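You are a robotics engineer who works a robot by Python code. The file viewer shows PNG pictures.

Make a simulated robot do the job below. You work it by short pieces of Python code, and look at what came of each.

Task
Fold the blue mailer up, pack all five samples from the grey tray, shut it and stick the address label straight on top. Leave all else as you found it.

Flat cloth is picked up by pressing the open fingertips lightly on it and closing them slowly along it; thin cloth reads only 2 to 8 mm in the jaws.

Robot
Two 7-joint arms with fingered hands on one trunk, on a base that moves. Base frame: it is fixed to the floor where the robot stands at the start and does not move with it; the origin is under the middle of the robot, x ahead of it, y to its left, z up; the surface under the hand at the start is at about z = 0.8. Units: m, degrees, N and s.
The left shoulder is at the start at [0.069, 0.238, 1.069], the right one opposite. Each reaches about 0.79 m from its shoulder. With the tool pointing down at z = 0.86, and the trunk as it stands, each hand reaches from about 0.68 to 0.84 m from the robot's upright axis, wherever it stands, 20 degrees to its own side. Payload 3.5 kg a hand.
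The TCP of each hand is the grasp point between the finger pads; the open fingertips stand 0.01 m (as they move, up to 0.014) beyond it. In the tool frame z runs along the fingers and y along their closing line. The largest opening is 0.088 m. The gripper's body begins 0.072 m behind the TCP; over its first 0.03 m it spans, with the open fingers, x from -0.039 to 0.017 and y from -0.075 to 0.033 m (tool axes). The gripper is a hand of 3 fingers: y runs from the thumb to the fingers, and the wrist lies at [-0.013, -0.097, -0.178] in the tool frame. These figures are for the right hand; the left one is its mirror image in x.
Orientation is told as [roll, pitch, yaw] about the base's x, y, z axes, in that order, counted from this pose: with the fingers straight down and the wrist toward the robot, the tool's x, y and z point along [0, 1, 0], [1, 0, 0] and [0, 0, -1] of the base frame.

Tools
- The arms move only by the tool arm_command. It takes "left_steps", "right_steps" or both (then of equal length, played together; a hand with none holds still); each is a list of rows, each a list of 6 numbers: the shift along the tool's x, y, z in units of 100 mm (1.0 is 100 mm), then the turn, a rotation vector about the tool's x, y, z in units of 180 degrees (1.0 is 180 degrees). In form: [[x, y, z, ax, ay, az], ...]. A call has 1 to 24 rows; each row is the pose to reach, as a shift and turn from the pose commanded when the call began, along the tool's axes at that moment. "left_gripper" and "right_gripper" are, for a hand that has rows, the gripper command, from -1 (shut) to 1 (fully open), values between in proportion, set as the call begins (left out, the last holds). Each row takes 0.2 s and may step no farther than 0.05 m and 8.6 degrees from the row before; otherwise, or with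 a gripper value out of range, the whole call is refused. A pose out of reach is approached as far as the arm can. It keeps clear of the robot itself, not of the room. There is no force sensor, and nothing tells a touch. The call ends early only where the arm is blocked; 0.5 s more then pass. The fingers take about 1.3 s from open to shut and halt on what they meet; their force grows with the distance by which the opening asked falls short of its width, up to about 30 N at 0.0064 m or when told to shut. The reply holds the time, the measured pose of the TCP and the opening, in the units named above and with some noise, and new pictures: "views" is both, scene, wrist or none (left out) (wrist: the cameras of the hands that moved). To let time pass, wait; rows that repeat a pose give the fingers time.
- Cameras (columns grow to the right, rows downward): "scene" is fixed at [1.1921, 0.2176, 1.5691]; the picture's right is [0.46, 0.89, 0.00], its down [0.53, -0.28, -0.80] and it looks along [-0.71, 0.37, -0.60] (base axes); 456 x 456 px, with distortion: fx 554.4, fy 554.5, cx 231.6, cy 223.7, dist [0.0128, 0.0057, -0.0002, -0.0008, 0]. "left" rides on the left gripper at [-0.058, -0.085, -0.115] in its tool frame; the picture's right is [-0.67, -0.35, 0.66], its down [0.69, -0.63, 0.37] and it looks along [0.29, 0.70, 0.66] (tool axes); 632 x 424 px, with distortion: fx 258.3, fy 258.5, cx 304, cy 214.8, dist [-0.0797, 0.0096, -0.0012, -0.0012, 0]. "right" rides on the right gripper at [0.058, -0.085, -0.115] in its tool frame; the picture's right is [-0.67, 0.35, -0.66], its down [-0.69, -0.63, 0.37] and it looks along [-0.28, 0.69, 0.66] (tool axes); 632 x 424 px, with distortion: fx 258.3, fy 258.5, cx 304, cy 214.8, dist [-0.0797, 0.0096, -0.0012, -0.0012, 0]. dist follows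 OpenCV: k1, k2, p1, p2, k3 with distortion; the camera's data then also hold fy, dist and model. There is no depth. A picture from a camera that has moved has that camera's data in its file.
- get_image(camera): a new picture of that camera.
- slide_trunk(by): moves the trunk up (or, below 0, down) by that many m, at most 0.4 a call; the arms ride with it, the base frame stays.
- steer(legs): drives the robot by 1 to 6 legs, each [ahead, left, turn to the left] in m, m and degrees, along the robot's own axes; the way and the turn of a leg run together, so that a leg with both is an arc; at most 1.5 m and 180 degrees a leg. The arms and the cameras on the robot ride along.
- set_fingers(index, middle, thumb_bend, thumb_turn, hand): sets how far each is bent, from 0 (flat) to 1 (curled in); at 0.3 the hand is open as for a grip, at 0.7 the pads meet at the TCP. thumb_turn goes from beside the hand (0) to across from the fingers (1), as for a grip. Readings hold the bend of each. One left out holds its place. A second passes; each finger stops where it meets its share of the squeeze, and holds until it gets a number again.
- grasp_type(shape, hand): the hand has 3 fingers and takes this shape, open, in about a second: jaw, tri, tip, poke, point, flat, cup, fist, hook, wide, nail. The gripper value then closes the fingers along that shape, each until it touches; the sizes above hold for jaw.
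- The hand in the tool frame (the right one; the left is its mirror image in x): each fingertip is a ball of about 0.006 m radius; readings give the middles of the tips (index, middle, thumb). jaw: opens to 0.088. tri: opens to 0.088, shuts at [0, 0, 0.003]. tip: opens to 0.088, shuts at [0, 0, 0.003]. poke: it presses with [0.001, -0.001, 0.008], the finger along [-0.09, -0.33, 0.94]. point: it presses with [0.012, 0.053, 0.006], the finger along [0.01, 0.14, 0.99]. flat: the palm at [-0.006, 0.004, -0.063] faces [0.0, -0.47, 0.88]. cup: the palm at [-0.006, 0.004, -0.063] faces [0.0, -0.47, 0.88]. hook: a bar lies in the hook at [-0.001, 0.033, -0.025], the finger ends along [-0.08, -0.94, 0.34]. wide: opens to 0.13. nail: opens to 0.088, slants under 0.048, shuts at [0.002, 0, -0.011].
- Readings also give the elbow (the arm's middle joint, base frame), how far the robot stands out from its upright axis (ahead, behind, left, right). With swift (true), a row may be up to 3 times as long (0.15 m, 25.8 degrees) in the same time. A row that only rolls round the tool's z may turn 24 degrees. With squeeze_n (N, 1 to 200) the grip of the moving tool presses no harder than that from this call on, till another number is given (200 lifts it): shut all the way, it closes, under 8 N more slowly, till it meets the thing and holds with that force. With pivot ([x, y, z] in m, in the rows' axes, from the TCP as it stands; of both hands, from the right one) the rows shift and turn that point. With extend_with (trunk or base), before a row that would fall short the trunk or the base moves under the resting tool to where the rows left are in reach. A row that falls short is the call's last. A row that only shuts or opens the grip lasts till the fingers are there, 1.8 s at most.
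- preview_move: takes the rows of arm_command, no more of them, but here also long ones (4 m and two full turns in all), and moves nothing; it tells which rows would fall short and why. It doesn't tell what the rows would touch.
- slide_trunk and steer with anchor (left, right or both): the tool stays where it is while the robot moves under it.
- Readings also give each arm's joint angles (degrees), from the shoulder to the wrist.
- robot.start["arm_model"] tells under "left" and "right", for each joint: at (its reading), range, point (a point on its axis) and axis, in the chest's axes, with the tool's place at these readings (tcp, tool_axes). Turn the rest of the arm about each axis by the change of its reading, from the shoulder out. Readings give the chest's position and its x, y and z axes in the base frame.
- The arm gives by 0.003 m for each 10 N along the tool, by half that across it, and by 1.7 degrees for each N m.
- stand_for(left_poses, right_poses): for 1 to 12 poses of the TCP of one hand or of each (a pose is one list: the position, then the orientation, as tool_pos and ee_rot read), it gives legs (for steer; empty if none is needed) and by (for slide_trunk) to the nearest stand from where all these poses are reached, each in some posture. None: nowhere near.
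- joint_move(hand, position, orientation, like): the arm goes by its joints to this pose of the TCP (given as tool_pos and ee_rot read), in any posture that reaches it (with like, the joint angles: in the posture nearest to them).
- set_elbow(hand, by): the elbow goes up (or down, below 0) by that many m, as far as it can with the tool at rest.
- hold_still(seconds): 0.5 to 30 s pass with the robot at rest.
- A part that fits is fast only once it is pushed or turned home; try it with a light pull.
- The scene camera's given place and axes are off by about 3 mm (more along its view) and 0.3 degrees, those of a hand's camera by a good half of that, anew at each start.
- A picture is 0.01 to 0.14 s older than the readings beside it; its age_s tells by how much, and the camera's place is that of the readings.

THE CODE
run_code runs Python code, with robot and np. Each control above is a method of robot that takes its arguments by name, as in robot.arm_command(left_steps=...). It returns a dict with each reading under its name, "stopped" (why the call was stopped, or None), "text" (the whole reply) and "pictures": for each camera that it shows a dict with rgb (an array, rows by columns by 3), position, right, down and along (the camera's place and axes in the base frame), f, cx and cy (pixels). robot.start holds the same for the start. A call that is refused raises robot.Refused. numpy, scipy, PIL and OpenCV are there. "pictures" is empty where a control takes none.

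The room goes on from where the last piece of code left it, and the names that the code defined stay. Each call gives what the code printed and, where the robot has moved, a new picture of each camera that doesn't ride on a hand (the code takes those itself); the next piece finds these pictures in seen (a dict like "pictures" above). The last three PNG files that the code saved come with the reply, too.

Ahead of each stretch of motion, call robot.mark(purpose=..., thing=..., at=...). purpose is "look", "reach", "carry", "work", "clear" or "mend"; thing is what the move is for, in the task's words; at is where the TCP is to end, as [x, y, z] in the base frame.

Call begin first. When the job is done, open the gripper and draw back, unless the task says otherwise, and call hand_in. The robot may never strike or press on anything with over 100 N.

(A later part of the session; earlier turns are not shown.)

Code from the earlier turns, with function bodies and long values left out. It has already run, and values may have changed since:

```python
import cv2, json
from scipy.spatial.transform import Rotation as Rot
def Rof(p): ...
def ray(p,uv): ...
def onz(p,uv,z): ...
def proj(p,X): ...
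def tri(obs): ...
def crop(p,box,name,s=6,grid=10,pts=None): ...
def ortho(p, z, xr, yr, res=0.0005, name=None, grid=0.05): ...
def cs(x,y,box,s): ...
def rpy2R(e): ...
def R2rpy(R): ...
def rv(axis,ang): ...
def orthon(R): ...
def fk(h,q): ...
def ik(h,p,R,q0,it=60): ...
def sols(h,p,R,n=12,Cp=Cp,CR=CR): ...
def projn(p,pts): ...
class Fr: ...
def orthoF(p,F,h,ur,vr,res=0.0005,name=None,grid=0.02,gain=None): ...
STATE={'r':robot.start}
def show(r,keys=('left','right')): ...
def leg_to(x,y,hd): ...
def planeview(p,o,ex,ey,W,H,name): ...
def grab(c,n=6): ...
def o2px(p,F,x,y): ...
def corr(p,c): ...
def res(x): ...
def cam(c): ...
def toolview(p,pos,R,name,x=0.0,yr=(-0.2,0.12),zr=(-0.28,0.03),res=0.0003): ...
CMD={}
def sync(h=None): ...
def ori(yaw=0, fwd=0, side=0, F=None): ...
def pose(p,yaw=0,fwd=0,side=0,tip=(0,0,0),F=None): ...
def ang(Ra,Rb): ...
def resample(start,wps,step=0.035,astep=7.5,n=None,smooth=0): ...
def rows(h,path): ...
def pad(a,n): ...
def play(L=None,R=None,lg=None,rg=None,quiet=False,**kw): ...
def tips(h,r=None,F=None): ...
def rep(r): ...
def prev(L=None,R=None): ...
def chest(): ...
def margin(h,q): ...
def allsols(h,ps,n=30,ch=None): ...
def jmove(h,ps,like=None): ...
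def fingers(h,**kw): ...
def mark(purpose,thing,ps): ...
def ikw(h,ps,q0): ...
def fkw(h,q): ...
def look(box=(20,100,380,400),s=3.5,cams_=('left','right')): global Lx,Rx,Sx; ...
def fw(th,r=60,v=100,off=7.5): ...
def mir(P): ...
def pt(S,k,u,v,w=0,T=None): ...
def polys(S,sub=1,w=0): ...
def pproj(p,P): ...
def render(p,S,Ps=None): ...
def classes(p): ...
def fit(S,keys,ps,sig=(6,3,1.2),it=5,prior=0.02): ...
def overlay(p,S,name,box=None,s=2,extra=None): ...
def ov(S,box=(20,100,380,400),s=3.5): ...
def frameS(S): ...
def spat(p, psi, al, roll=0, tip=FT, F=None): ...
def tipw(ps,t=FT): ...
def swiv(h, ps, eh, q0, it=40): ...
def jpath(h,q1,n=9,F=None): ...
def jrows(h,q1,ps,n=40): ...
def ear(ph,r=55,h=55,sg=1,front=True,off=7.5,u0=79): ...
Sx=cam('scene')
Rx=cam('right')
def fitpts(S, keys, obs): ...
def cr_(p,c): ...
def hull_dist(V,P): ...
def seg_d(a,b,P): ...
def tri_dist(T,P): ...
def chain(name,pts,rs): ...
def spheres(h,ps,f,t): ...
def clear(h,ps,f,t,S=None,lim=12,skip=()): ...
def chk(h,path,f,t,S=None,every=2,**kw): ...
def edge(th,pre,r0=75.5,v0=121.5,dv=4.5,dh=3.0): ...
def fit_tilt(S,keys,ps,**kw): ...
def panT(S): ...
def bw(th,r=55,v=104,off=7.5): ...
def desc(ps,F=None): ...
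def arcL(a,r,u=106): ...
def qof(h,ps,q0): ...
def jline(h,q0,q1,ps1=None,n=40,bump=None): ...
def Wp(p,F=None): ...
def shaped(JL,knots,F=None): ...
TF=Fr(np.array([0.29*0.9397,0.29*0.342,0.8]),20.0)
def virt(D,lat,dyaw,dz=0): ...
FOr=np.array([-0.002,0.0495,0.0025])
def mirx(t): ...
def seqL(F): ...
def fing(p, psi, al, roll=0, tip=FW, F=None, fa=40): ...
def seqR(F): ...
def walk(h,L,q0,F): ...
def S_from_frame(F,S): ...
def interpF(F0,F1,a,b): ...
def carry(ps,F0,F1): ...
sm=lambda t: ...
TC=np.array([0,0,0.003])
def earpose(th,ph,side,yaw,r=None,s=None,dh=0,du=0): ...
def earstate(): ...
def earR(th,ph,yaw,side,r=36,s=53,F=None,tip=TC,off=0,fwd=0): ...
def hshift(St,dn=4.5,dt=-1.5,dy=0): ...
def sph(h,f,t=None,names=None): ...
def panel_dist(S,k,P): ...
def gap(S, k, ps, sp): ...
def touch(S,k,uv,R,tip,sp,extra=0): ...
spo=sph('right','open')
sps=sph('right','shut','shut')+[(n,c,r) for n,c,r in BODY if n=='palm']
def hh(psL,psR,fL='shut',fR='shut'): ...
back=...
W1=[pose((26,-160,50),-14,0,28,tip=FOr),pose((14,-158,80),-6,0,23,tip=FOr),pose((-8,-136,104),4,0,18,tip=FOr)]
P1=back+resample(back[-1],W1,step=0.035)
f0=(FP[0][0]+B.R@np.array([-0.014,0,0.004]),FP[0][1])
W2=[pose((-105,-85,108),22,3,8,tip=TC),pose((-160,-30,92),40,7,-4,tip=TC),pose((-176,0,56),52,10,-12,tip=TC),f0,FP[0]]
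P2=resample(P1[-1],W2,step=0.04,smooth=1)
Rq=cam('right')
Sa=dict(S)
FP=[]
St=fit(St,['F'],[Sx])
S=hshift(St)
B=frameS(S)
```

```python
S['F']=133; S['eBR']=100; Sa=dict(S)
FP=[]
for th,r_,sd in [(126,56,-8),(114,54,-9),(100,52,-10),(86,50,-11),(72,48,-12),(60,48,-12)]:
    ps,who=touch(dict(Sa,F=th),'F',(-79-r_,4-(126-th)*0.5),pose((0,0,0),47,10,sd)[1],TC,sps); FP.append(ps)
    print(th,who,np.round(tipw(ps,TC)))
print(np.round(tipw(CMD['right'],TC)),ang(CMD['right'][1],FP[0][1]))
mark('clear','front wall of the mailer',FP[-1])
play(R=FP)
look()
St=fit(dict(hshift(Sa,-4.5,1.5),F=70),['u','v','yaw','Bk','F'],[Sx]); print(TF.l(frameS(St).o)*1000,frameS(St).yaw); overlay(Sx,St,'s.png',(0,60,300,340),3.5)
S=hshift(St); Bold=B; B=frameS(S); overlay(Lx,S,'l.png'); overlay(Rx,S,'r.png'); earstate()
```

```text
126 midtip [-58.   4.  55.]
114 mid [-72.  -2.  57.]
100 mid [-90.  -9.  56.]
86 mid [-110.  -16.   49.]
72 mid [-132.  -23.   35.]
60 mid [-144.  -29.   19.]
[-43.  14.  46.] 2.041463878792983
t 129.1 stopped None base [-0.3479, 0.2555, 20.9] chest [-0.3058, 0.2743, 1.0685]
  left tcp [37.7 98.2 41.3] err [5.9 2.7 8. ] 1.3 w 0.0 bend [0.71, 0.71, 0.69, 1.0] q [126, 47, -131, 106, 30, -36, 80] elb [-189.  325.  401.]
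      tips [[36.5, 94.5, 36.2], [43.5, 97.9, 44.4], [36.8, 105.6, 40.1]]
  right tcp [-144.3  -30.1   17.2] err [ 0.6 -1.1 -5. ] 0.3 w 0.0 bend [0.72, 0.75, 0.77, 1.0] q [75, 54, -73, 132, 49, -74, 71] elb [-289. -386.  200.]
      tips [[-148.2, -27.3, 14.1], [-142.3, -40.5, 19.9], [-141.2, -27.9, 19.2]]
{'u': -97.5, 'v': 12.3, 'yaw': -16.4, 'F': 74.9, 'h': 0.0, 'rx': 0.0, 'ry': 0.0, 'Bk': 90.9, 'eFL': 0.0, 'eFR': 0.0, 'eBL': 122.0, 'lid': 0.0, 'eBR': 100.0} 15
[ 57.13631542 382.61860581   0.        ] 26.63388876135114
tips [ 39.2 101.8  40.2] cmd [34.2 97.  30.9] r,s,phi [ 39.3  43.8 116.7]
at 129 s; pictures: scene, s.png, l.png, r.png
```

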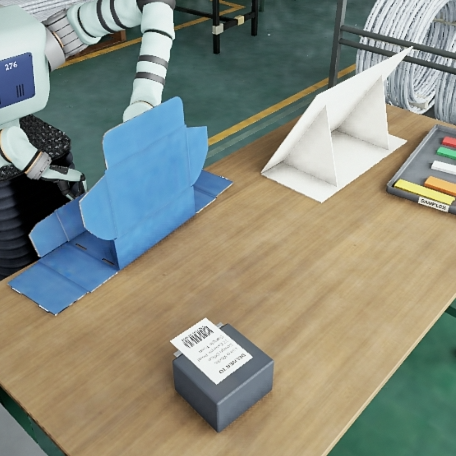

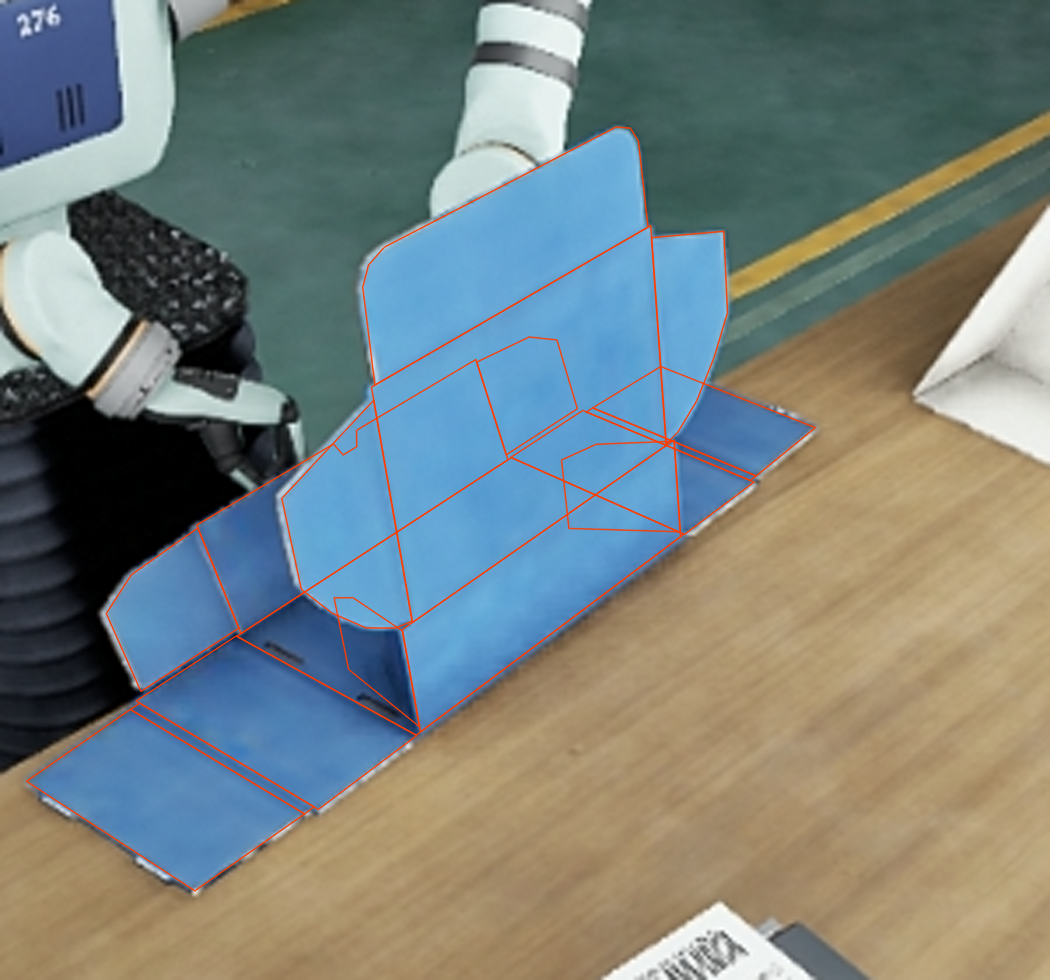

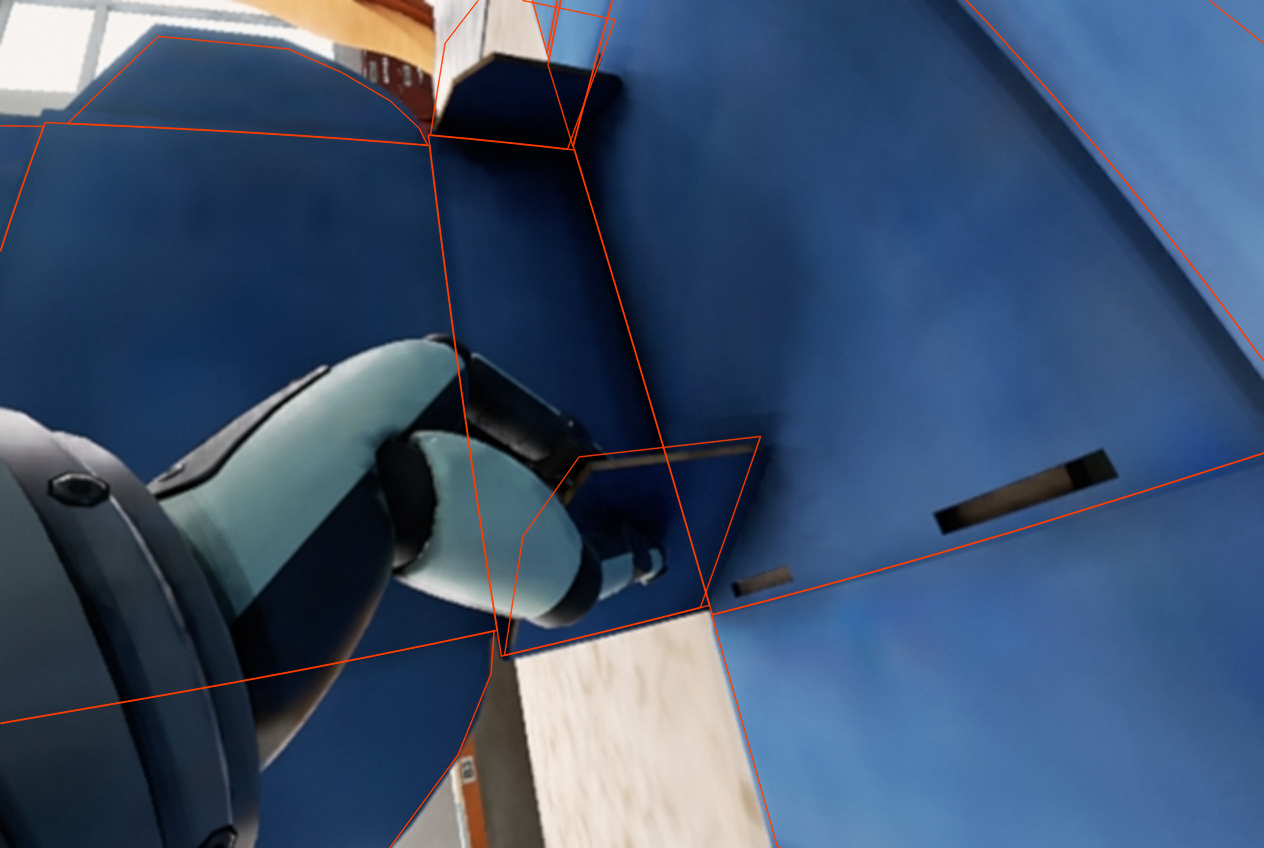

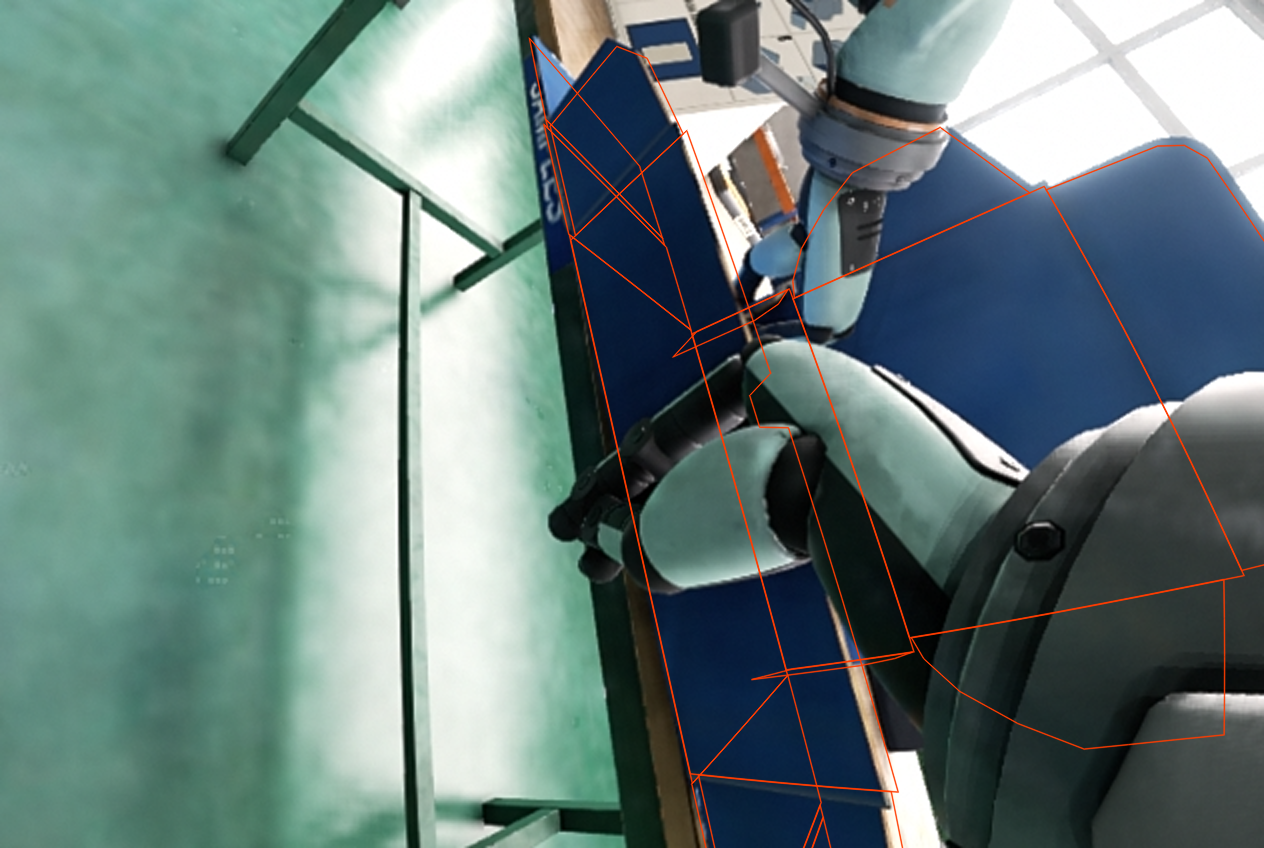

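```python
pv=robot.preview_move(left_steps=[[0,0,0,0,0,0]],right_steps=[[0,0,0,0,0,0]]); print(pv['text'])
r=STATE['r']
for h in ('left','right'):
    R_=rpy2R(r[h+'_ee_rot']); 
    print(h,'meas',np.round([np.array(r[h+'_tool_pos'])+R_@np.array(t) for t in r[h+'_fingertips']],4).tolist())
    print(h,'CMD ',np.round([CMD[h][0]+CMD[h][1]@np.array(t) for t in r[h+'_fingertips']],4).tolist())
for uv,(uu,vv) in [((497/2,55/2),(138,-197)),((618/2,76/2),(83,-197))]:
    best=min(np.arange(80,170,0.5),key=lambda a:np.linalg.norm(pproj(Lx,np.array([pt(dict(S,eBR=a),'eBR',uu,vv)]))[0]-np.array(uv)))
    print(best,pproj(Lx,np.array([pt(dict(S,eBR=best),'eBR',uu,vv)])),uv)
```

```text
every row is in reach
left fingertips at the last pose, as now bent (base frame): [[0.191, 0.58, 0.831], [0.196, 0.586, 0.839], [0.186, 0.589, 0.836]]
right fingertips at the last pose, as now bent (base frame): [[0.078, 0.389, 0.815], [0.089, 0.379, 0.821], [0.085, 0.391, 0.82]]
left meas [[0.1907, 0.5804, 0.8362], [0.1954, 0.5865, 0.8444], [0.186, 0.5904, 0.8401]]
left CMD  [[0.1865, 0.5753, 0.8283], [0.1914, 0.5814, 0.8363], [0.182, 0.5854, 0.8322]]
right meas [[0.08, 0.3888, 0.8141], [0.0912, 0.3797, 0.8199], [0.0865, 0.3914, 0.8192]]
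right CMD  [[0.0789, 0.3895, 0.8191], [0.0901, 0.3805, 0.825], [0.0854, 0.3922, 0.8243]]
121.5 [[244.25432738  28.0590891 ]] (248.5, 27.5)
120.5 [[310.82023312  37.57921095]] (309.0, 38.0)
at 129 s; pictures: scene
```

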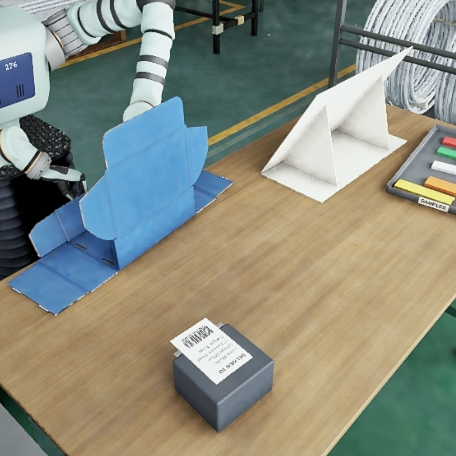

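```python
import re
def csync(hs=('left','right')):
    r=STATE['r']
    t=robot.preview_move(**{h+'_steps':[[0,0,0,0,0,0]] for h in hs})['text']
    for h in hs:
        m=re.search(h+r' fingertips at the last pose[^:]*: (\[\[.*?\]\])',t); P=np.array(json.loads(m.group(1)))
        R_=rpy2R(r[h+'_ee_rot'])
        if ang(R_,CMD[h][1])<0.9: R_=CMD[h][1]
        p=np.mean([P[i]-R_@np.array(r[h+'_fingertips'][i]) for i in range(3)],axis=0)
        print('csync',h,np.round((p-CMD[h][0])*1000,1)); CMD[h]=(p,R_)
csync()
S['eBR']=121; S['eBL']=118
def earF(th,ph,yaw,side=0,fwd=0,r=42,s=51,F=None,tip=TC,sg=-1):
    t,p=np.radians(th),np.radians(ph); o=s*np.sin(p)
    P=np.array([-79-r*np.cos(t)+o*np.sin(t),sg*(121.5+s*np.cos(p)),1.5+r*np.sin(t)+o*np.cos(t)])
    return pose(P,yaw,fwd,side,tip=tip,F=F)
grip=earF(75,0,12,12,3)
W=[pose((-150,-45,55),45,6,-6,tip=TC),pose((-138,-85,98),38,3,0,tip=TC),pose((-108,-150,106),22,3,8,tip=TC),pose((-98,-176,82),14,3,12,tip=TC),grip]
PA=resample(CMD['right'],W,step=0.035,smooth=1)
chk('right',PA[:3],'shut','shut',S,every=1,lim=12); chk('right',PA[3:],'open','open',S,every=1,lim=12)
pinL=tipw(CMD['left'],TC); print(pinL)
def rot_about(F,p,dy):
    c=F.w(np.array([p[0],p[1],0])/1000); Rz=Rot.from_euler('z',dy,degrees=True).as_matrix()
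    return Fr(c+Rz@(F.o-c),F.yaw+dy)
BT=rot_about(B,pinL,19.0-B.yaw); print(TF.l(BT.o)*1000)
L=[('g',grip),('sq',earF(75,0,12,12,3,F=BT))]+[(ph,earF(76,ph,yw,sd,3,F=BT)) for ph,yw,sd in [(10,35,8),(45,60,3),(90,88,-3),(130,105,-3),(158,115,0)]]
for o in walk('right',[('a',CMD['right'])]+[(i,p) for i,p in enumerate(PA)]+L,STATE['r']['right_joint angles'],B): print(o)
for nm,ps in L[2:]: print(nm,clear('right',ps,'shut','shut',S_from_frame(BT,dict(S,F=76,eFR=nm)),lim=12))
```

```text
csync left [4.3 4.3 3.1]
csync right [-0.8 -1.  -4.1]
0 [80, 59, -71, 133, 61, -71, 69]  
1 [83, 64, -69, 133, 71, -69, 67]  
2 [86, 69, -67, 131, 80, -67, 64]  
0 [84, 73, -65, 130, 83, -65, 65]  
1 [82, 77, -64, 128, 84, -62, 66]  
2 [79, 80, -64, 126, 83, -59, 68]  
3 [76, 80, -64, 124, 78, -56, 73]  
4 [72, 77, -65, 122, 71, -55, 75]  
[40.03335393 98.92189148 33.95937051]
[ 48.22002876 385.79487025   0.        ]
('a', [75, 54, -73, 132, 48, -74, 71], True, 12, [-285, -388, 196])
(0, [80, 59, -71, 133, 61, -71, 69], True, 11, [-288, -402, 231])
(1, [83, 64, -69, 133, 71, -69, 67], True, 11, [-298, -415, 260])
(2, [85, 69, -67, 131, 80, -67, 64], True, 13, [-313, -429, 280])
(3, [85, 74, -66, 130, 83, -64, 65], True, 14, [-331, -442, 288])
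(4, [83, 77, -65, 128, 84, -62, 66], True, 16, [-348, -454, 292])
(5, [80, 80, -64, 126, 83, -58, 69], True, 18, [-362, -462, 290])
(6, [76, 80, -65, 124, 77, -56, 73], True, 20, [-367, -465, 279])
(7, [73, 77, -66, 122, 71, -54, 75], True, 22, [-362, -462, 261])
('g', [73, 77, -66, 122, 71, -54, 75], True, 22, [-362, -462, 261])
('sq', [71, 76, -65, 133, 63, -68, 99], True, 11, [-361, -461, 255])
(10, [75, 78, -68, 125, 77, -50, 58], True, 19, [-361, -462, 269])
(45, [80, 72, -69, 111, 104, -49, 11], True, 33, [-333, -444, 268])
(90, [81, 61, -65, 98, 124, -62, -24], True, 40, [-293, -409, 246])
(130, [83, 53, -64, 91, 134, -73, -37], True, 30, [-267, -377, 234])
(158, [84, 49, -65, 88, 141, -82, -41], True, 23, [-254, -357, 230])
10 eFR:mid 7,midtip 1,idx 7,idxtip -4,th -1,thtip -1
45 eFR:mid 6,midtip 0,idx 7,idxtip -3,th 1,thtip -1
90 eFR:mid 3,midtip -2,idx 7,idxtip -1,th 2,thtip -1
130 eFR:mid -3,midtip -6,idx 6,idxtip 0,th 2,thtip -1
158 F:idx 1,idxtip 5 | eFR:mid -8,midtip -6,idx 4,idxtip 0,th 1,thtip -3
at 129 s; pictures: scene
```

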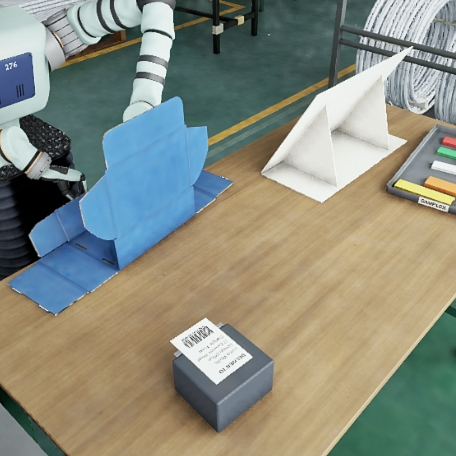

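```python
W=[pose((-156,-45,55),45,6,-6,tip=TC),pose((-142,-85,100),38,3,0,tip=TC),pose((-108,-150,108),22,3,8,tip=TC),pose((-98,-176,82),14,3,12,tip=TC),grip]
PA=resample(CMD['right'],W,step=0.03,smooth=1)
mark('reach','front-right ear of the mailer',grip)
play(R=PA,rg=0.0)
look(); overlay(Rx,S,'r.png'); overlay(Sx,hshift(S,-4.5,1.5),'s.png',(0,60,300,340),3.5)
```

```text
t 131.4 stopped None base [-0.3479, 0.2555, 20.9] chest [-0.3065, 0.2734, 1.0696]
  left tcp [37.8 98.5 40.7] err [-0.6  0.3  4.3] 0.1 w 0.0 bend [0.71, 0.71, 0.69, 1.0] q [125, 47, -131, 106, 30, -36, 80] elb [-191.  324.  400.]
      tips [[36.6, 94.9, 35.7], [43.6, 98.2, 43.8], [36.9, 105.9, 39.5]]
  right tcp [ -89.3 -172.7   44.8] err [ 0.6  0.4 -0.2] 0.4 w 0.0438 bend [0.5, 0.5, 0.51, 1.0] q [73, 77, -66, 122, 71, -54, 75] elb [-363. -460.  264.]
      tips [[-62.3, -161.3, 44.0], [-60.1, -175.0, 40.3], [-118.1, -178.6, 40.5]]
at 131 s; pictures: scene, l.png, r.png, s.png
```

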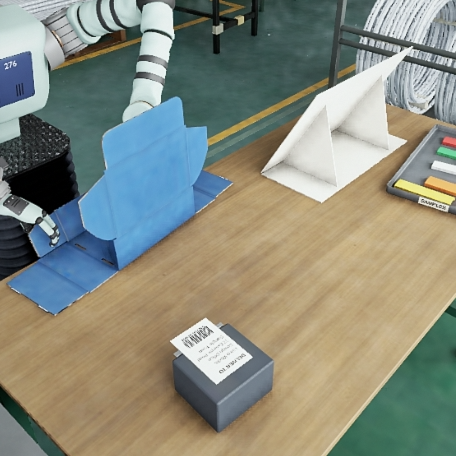

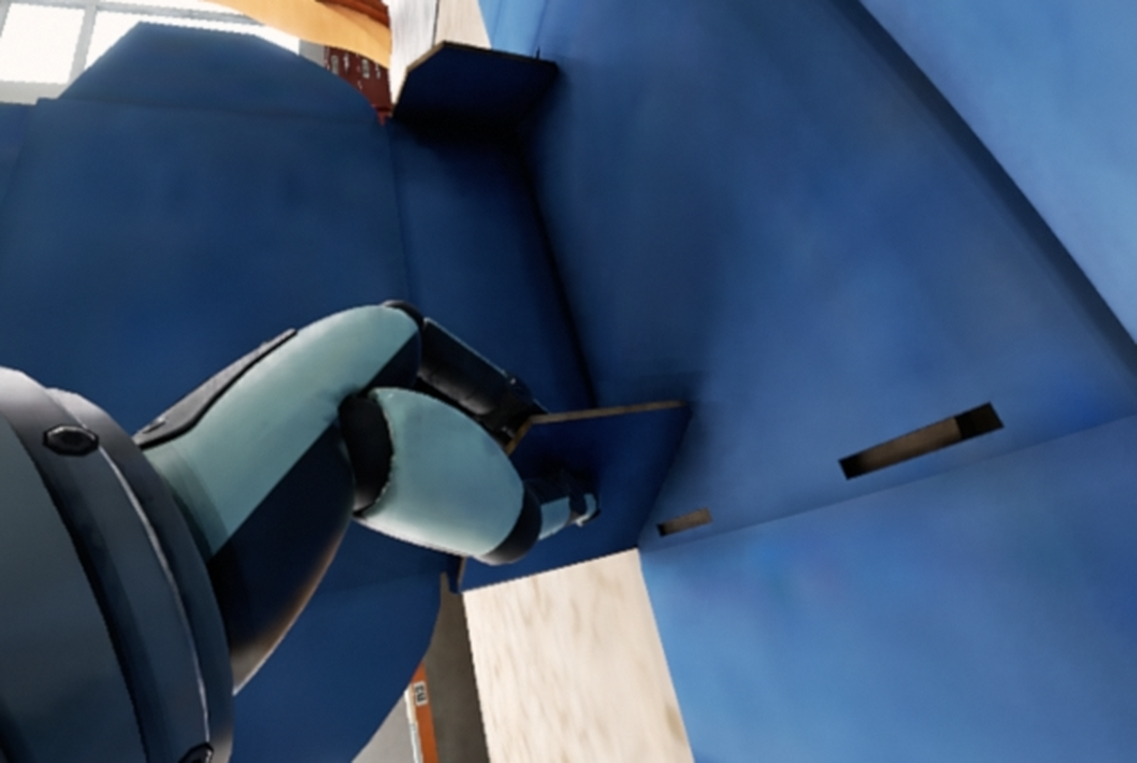

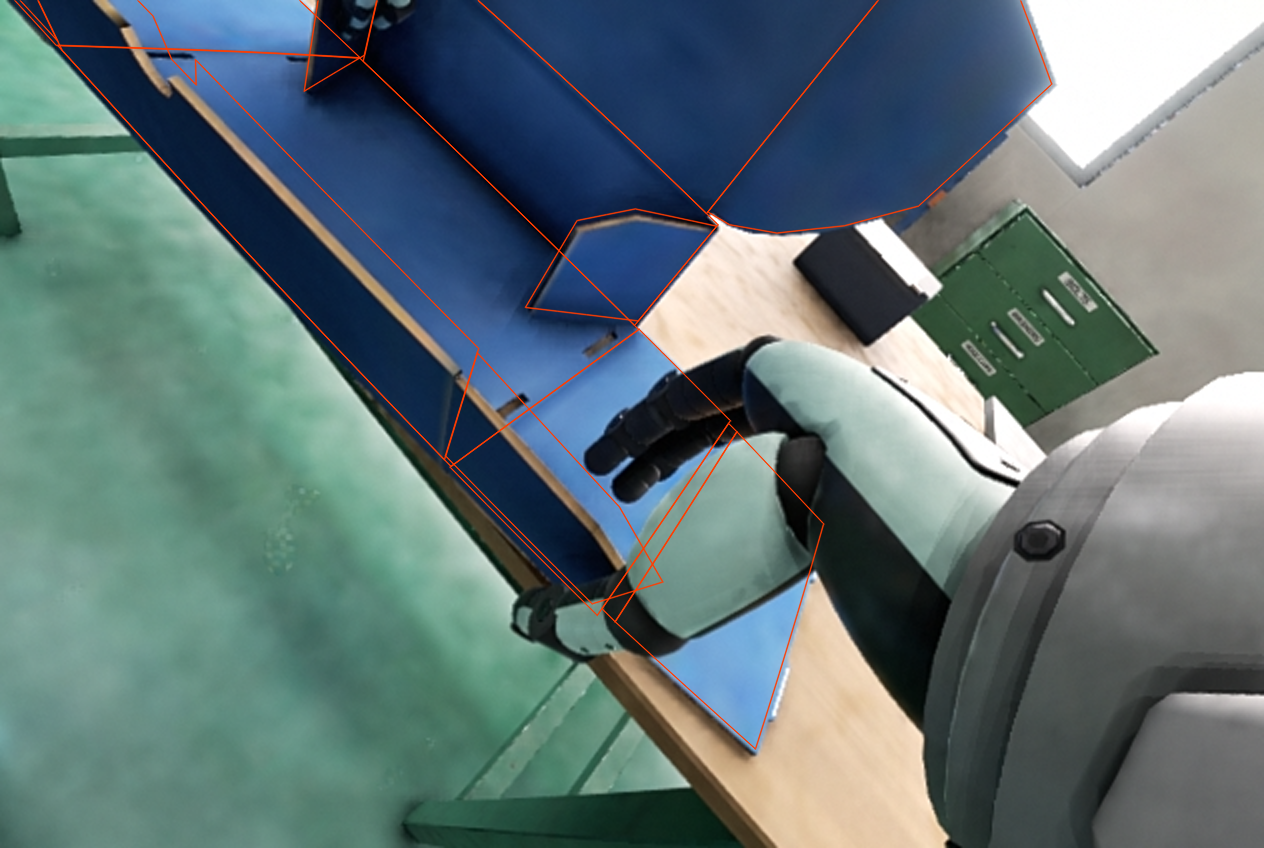

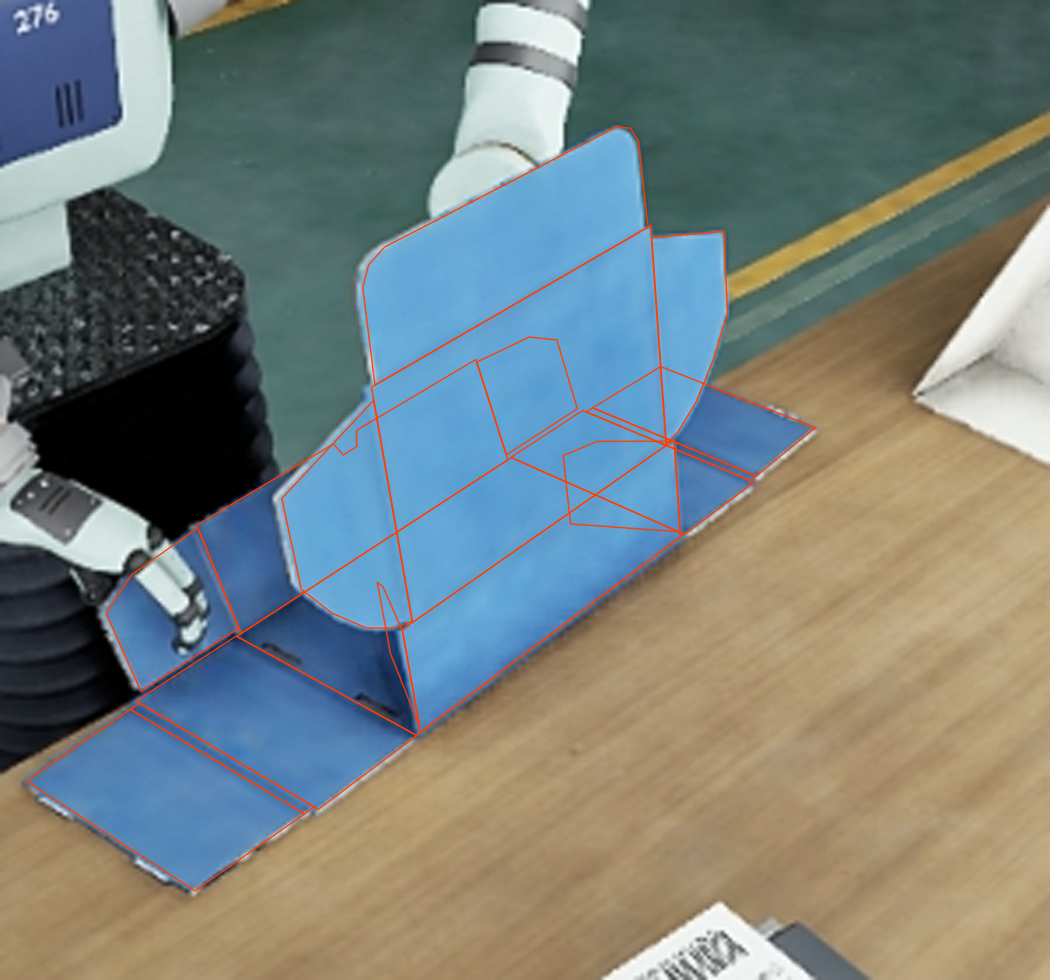

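```python
g2=earF(72,0,10,12,5)
play(R=[g2,g2,g2,g2],rg=-1,quiet=True)
N=5; Fs=[rot_about(B,pinL,(18.6-B.yaw)*t) for t in (0.12,0.35,0.62,0.86,1)]
Rp_=[carry(g2,B,F) for F in Fs]
Lp_=[(CMD['left'][0]+np.array([0,0,0.001*k]),Rot.from_euler('z',(F.yaw-B.yaw)*0.7,degrees=True).as_matrix()@CMD['left'][1]) for F,k in zip(Fs,(1,1.5,1.5,1.5,1.5))]
mark('carry','blue mailer',Rp_[-1])
play(L=Lp_,R=Rp_)
look()
St=fit(hshift(S_from_frame(Fs[-1],dict(S,F=68)),-4.5,1.5),['u','v','yaw','Bk'],[Sx]); St=fit(St,['F'],[Sx]); print(TF.l(frameS(St).o)*1000,frameS(St).yaw); overlay(Sx,St,'s.png',(0,60,300,340),3.5)
S=hshift(St); B=frameS(S); overlay(Lx,S,'l.png'); overlay(Rx,S,'r.png'); earstate(); rep(STATE['r'])
```

```text
t 135.0 stopped None base [-0.3479, 0.2555, 20.9] chest [-0.3067, 0.2735, 1.0698]
  left tcp [36.1 98.9 42.4] err [-2.3  0.7  4.5] 0.4 w 0.0 bend [0.71, 0.71, 0.69, 1.0] q [123, 50, -128, 105, 27, -30, 72] elb [-193.  344.  393.]
      tips [[34.5, 95.4, 37.4], [47.1, 100.6, 46.8], [36.8, 105.6, 43.7]]
  right tcp [-127.3 -152.5   44.8] err [ 1.6 -0.5  0.4] 0.4 w 0.0 bend [0.71, 0.71, 0.7, 1.0] q [69, 76, -64, 135, 60, -71, 104] elb [-366. -461.  252.]
      tips [[-123.2, -146.8, 43.6], [-124.2, -161.0, 40.6], [-133.3, -151.3, 42.4]]
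{'u': -112.1, 'v': 23.6, 'yaw': -24.9, 'F': 68.0, 'h': 0.0, 'rx': 0.0, 'ry': 0.0, 'Bk': 87.6, 'eFL': 0.0, 'eFR': 0.0, 'eBL': 118.0, 'lid': 0.0, 'eBR': 121.0} 19
{'u': -112.1, 'v': 23.6, 'yaw': -24.9, 'F': 81.1, 'h': 0.0, 'rx': 0.0, 'ry': 0.0, 'Bk': 87.6, 'eFL': 0.0, 'eFR': 0.0, 'eBL': 118.0, 'lid': 0.0, 'eBR': 121.0} 18
[ 39.19322252 387.35370907   0.        ] 18.06375267916668
tips [ 41.3 102.3  42.9] cmd [43.  99.5 35.5] r,s,phi [ 39.8  43.8 116. ]
t 135.0 stopped None base [-0.3479, 0.2555, 20.9] chest [-0.3067, 0.2735, 1.0698]
  left tcp [39.  99.1 42.4] err [-2.4  0.4  4.5] 0.4 w 0.0 bend [0.71, 0.71, 0.69, 1.0] q [123, 50, -128, 105, 27, -30, 72] elb [-224.  307.  393.]
      tips [[38.0, 95.4, 37.4], [49.7, 102.4, 46.8], [38.8, 105.8, 43.7]]
  right tcp [ -85.  -173.9   44.8] err [ 1.6 -0.3  0.4] 0.4 w 0.0 bend [0.71, 0.71, 0.7, 1.0] q [69, 76, -64, 135, 60, -71, 104] elb [-276. -514.  252.]
      tips [[-81.8, -167.7, 43.6], [-80.7, -181.8, 40.6], [-91.2, -173.6, 42.4]]
at 135 s; pictures: scene, s.png, l.png, r.png
```

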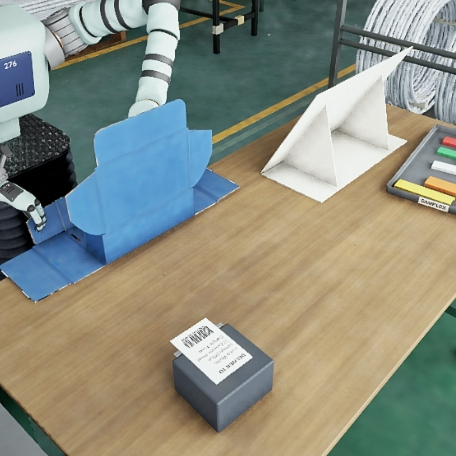

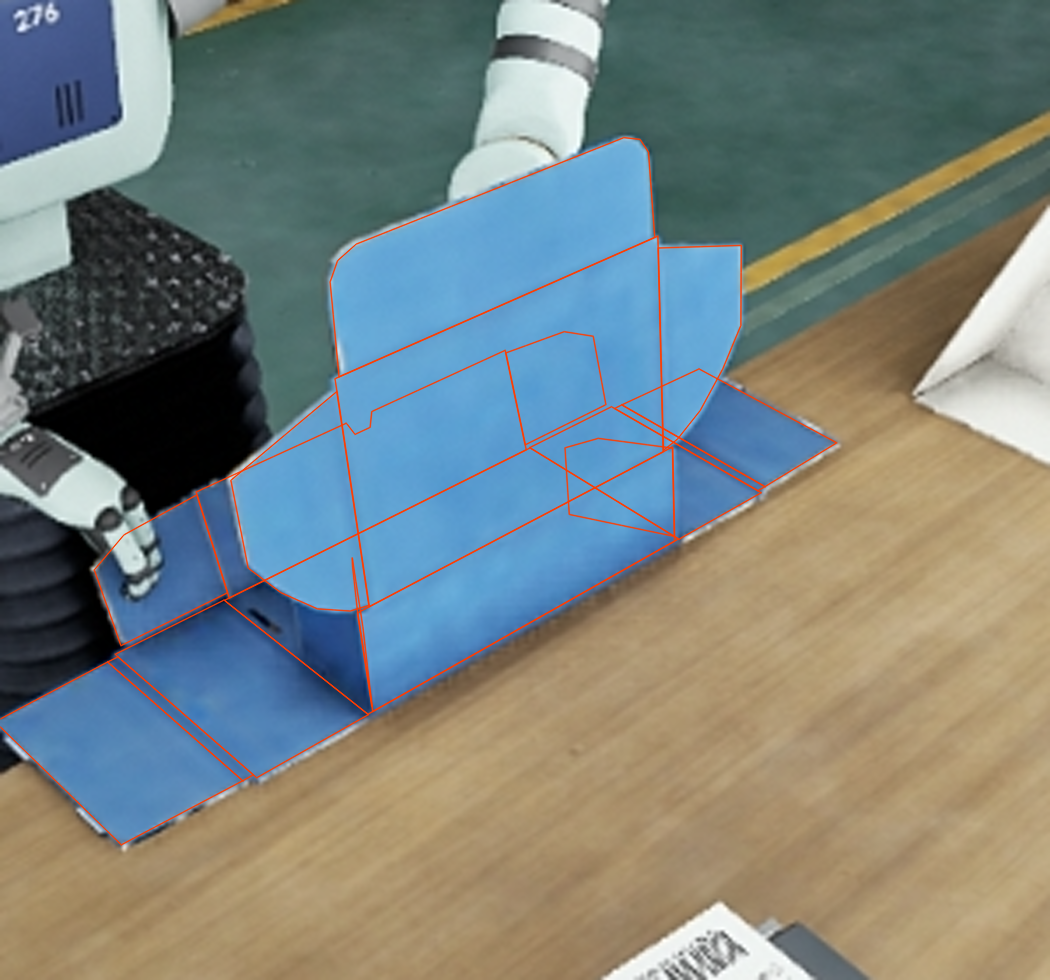

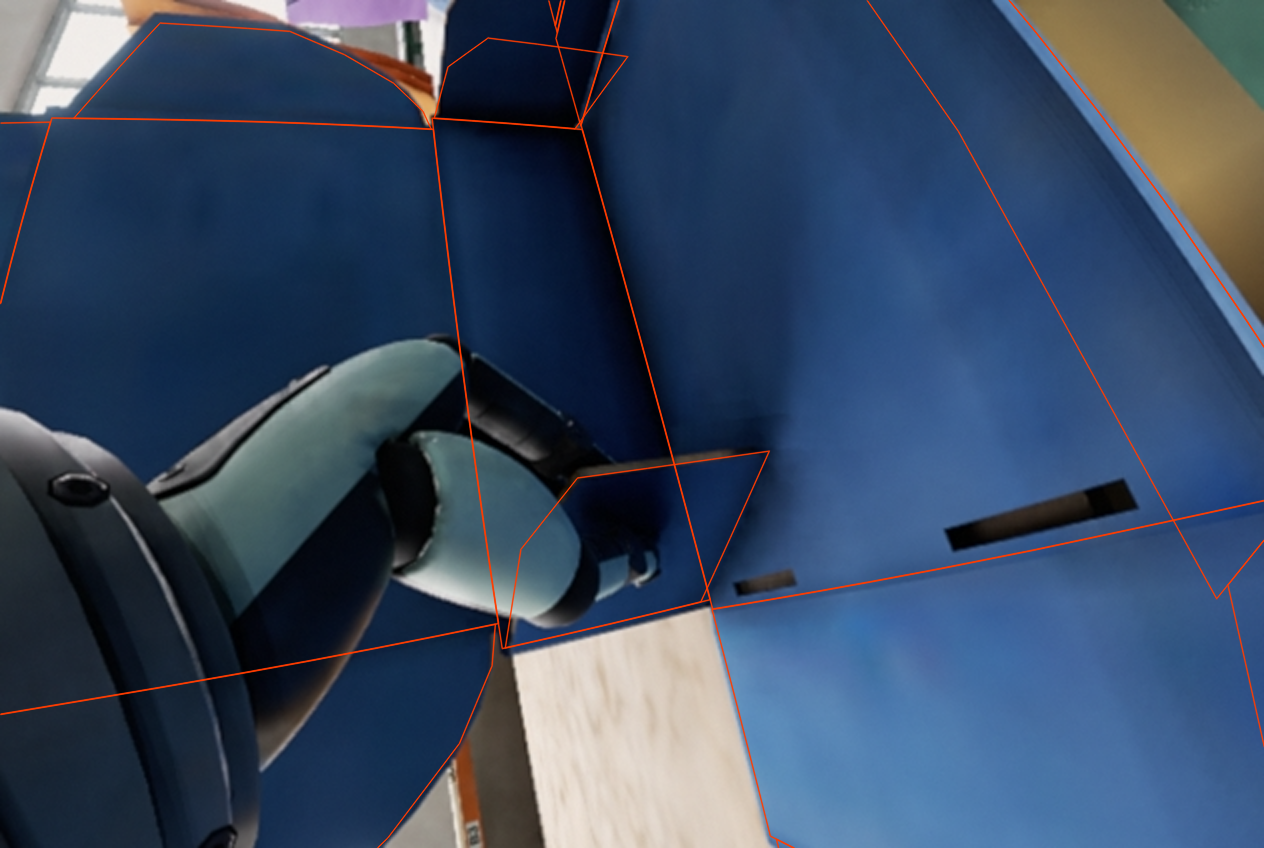

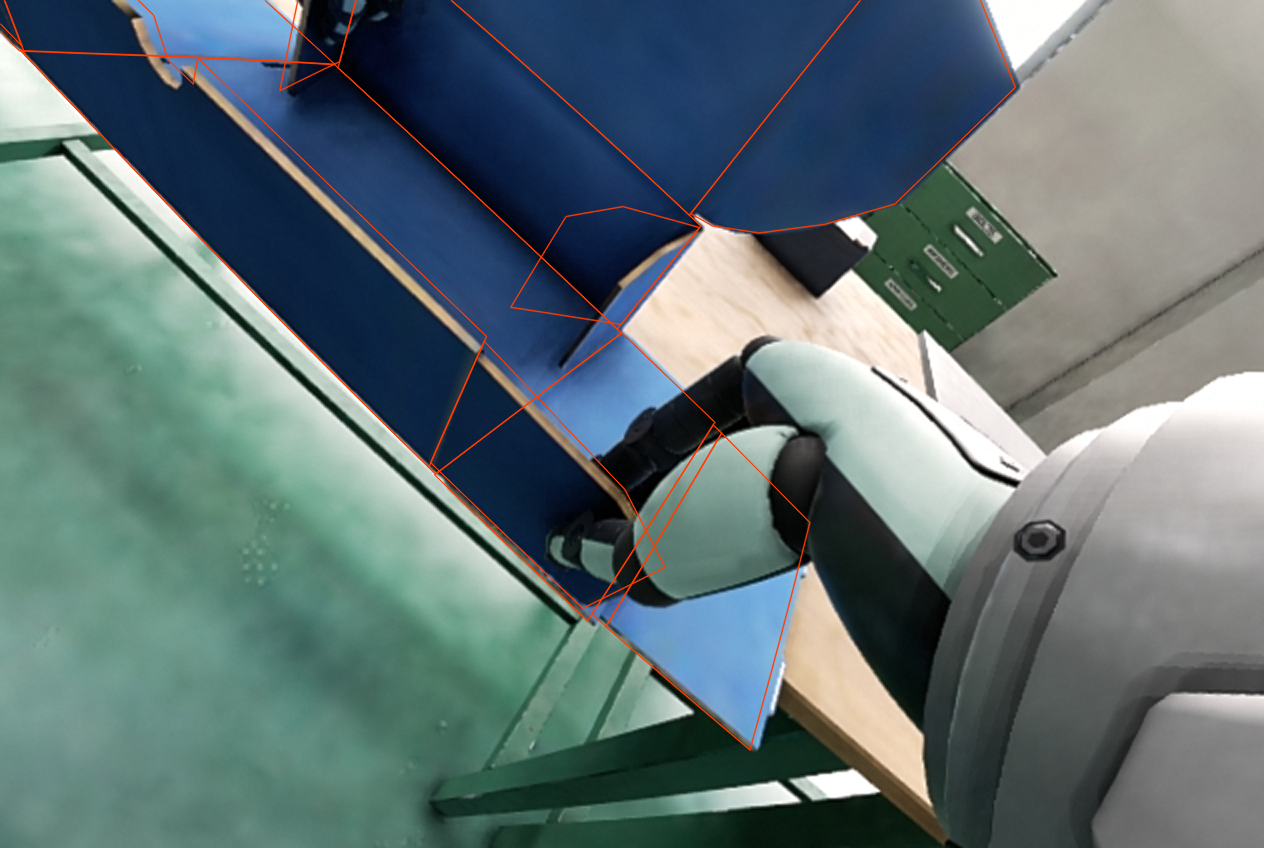

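```python
S['F']=79.5; S['eBR']=98
r_,s_=42,52.5
seq=[(80,0,14,12),(80,1,20,11),(80,3,27,10),(80,7,34,9),(80,13,41,8),(80,22,48,6),(80,33,55,5),(80,46,62,3),(80,60,69,2),(80,74,77,0),(80,88,85,-1),(80,102,92,-2),(80,116,99,-2),(80,129,105,-2),(80,141,110,-1),(80,151,114,0),(80,156,116,0)]
RR=[earF(t,ph,yw,sd,4,r=r_,s=s_) for t,ph,yw,sd in seq]
l0=CMD['left']; l1=(l0[0]+B.R@np.array([-0.0025,0,-0.0045]),l0[1])
LL=resample(l0,[l1],n=2)+[l1]*(len(RR)-2)
print(np.round(tipw(CMD['right'],TC),1),np.round(tipw(RR[0],TC),1),ang(CMD['right'][1],RR[0][1]))
mark('work','front-right ear of the mailer',RR[-1])
play(L=LL,R=RR)
look()
St=fit(hshift(dict(S,eFR=152,Bk=90),-4.5,1.5),['u','v','yaw','Bk'],[Sx]); print(TF.l(frameS(St).o)*1000,frameS(St).yaw); overlay(Sx,St,'s.png',(0,60,300,340),3.5)
S=hshift(St); B=frameS(S); overlay(Lx,S,'l.png'); overlay(Rx,S,'r.png'); earstate()
```

```text
[ -86.5 -173.    41.4] [ -86.3 -174.    42.9] 3.6051737886377553
t 138.9 stopped None base [-0.3478, 0.2555, 20.9] chest [-0.3071, 0.274, 1.0689]
  left tcp [38.7 99.6 39.9] err [-0.3  0.9  6.5] 0.3 w 0.0 bend [0.71, 0.71, 0.69, 1.0] q [122, 51, -128, 106, 27, -32, 72] elb [-222.  310.  387.]
      tips [[37.7, 95.9, 34.9], [46.8, 100.8, 43.4], [38.4, 106.3, 41.2]]
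  right tcp [-65.7 -73.5  50.8] err [-0.6  0.2  1.2] 0.4 w 0.0 bend [0.72, 0.69, 0.69, 1.0] q [83, 49, -65, 88, 142, -82, -41] elb [-183. -395.  230.]
      tips [[-71.3, -74.8, 48.7], [-59.6, -64.1, 45.3], [-61.8, -77.9, 47.5]]
{'u': -116.9, 'v': 32.1, 'yaw': -29.4, 'F': 79.5, 'h': 0.0, 'rx': 0.0, 'ry': 0.0, 'Bk': 90.3, 'eFL': 0.0, 'eFR': 152.0, 'eBL': 118.0, 'lid': 0.0, 'eBR': 98.0} 18
[ 31.44883233 393.31925922   0.        ] 13.578900312633625
tips [ 40.6 100.1  40.2] cmd [41.  97.3 31. ] r,s,phi [ 38.9  43.8 119.3]
at 139 s; pictures: scene, s.png, l.png, r.png
```

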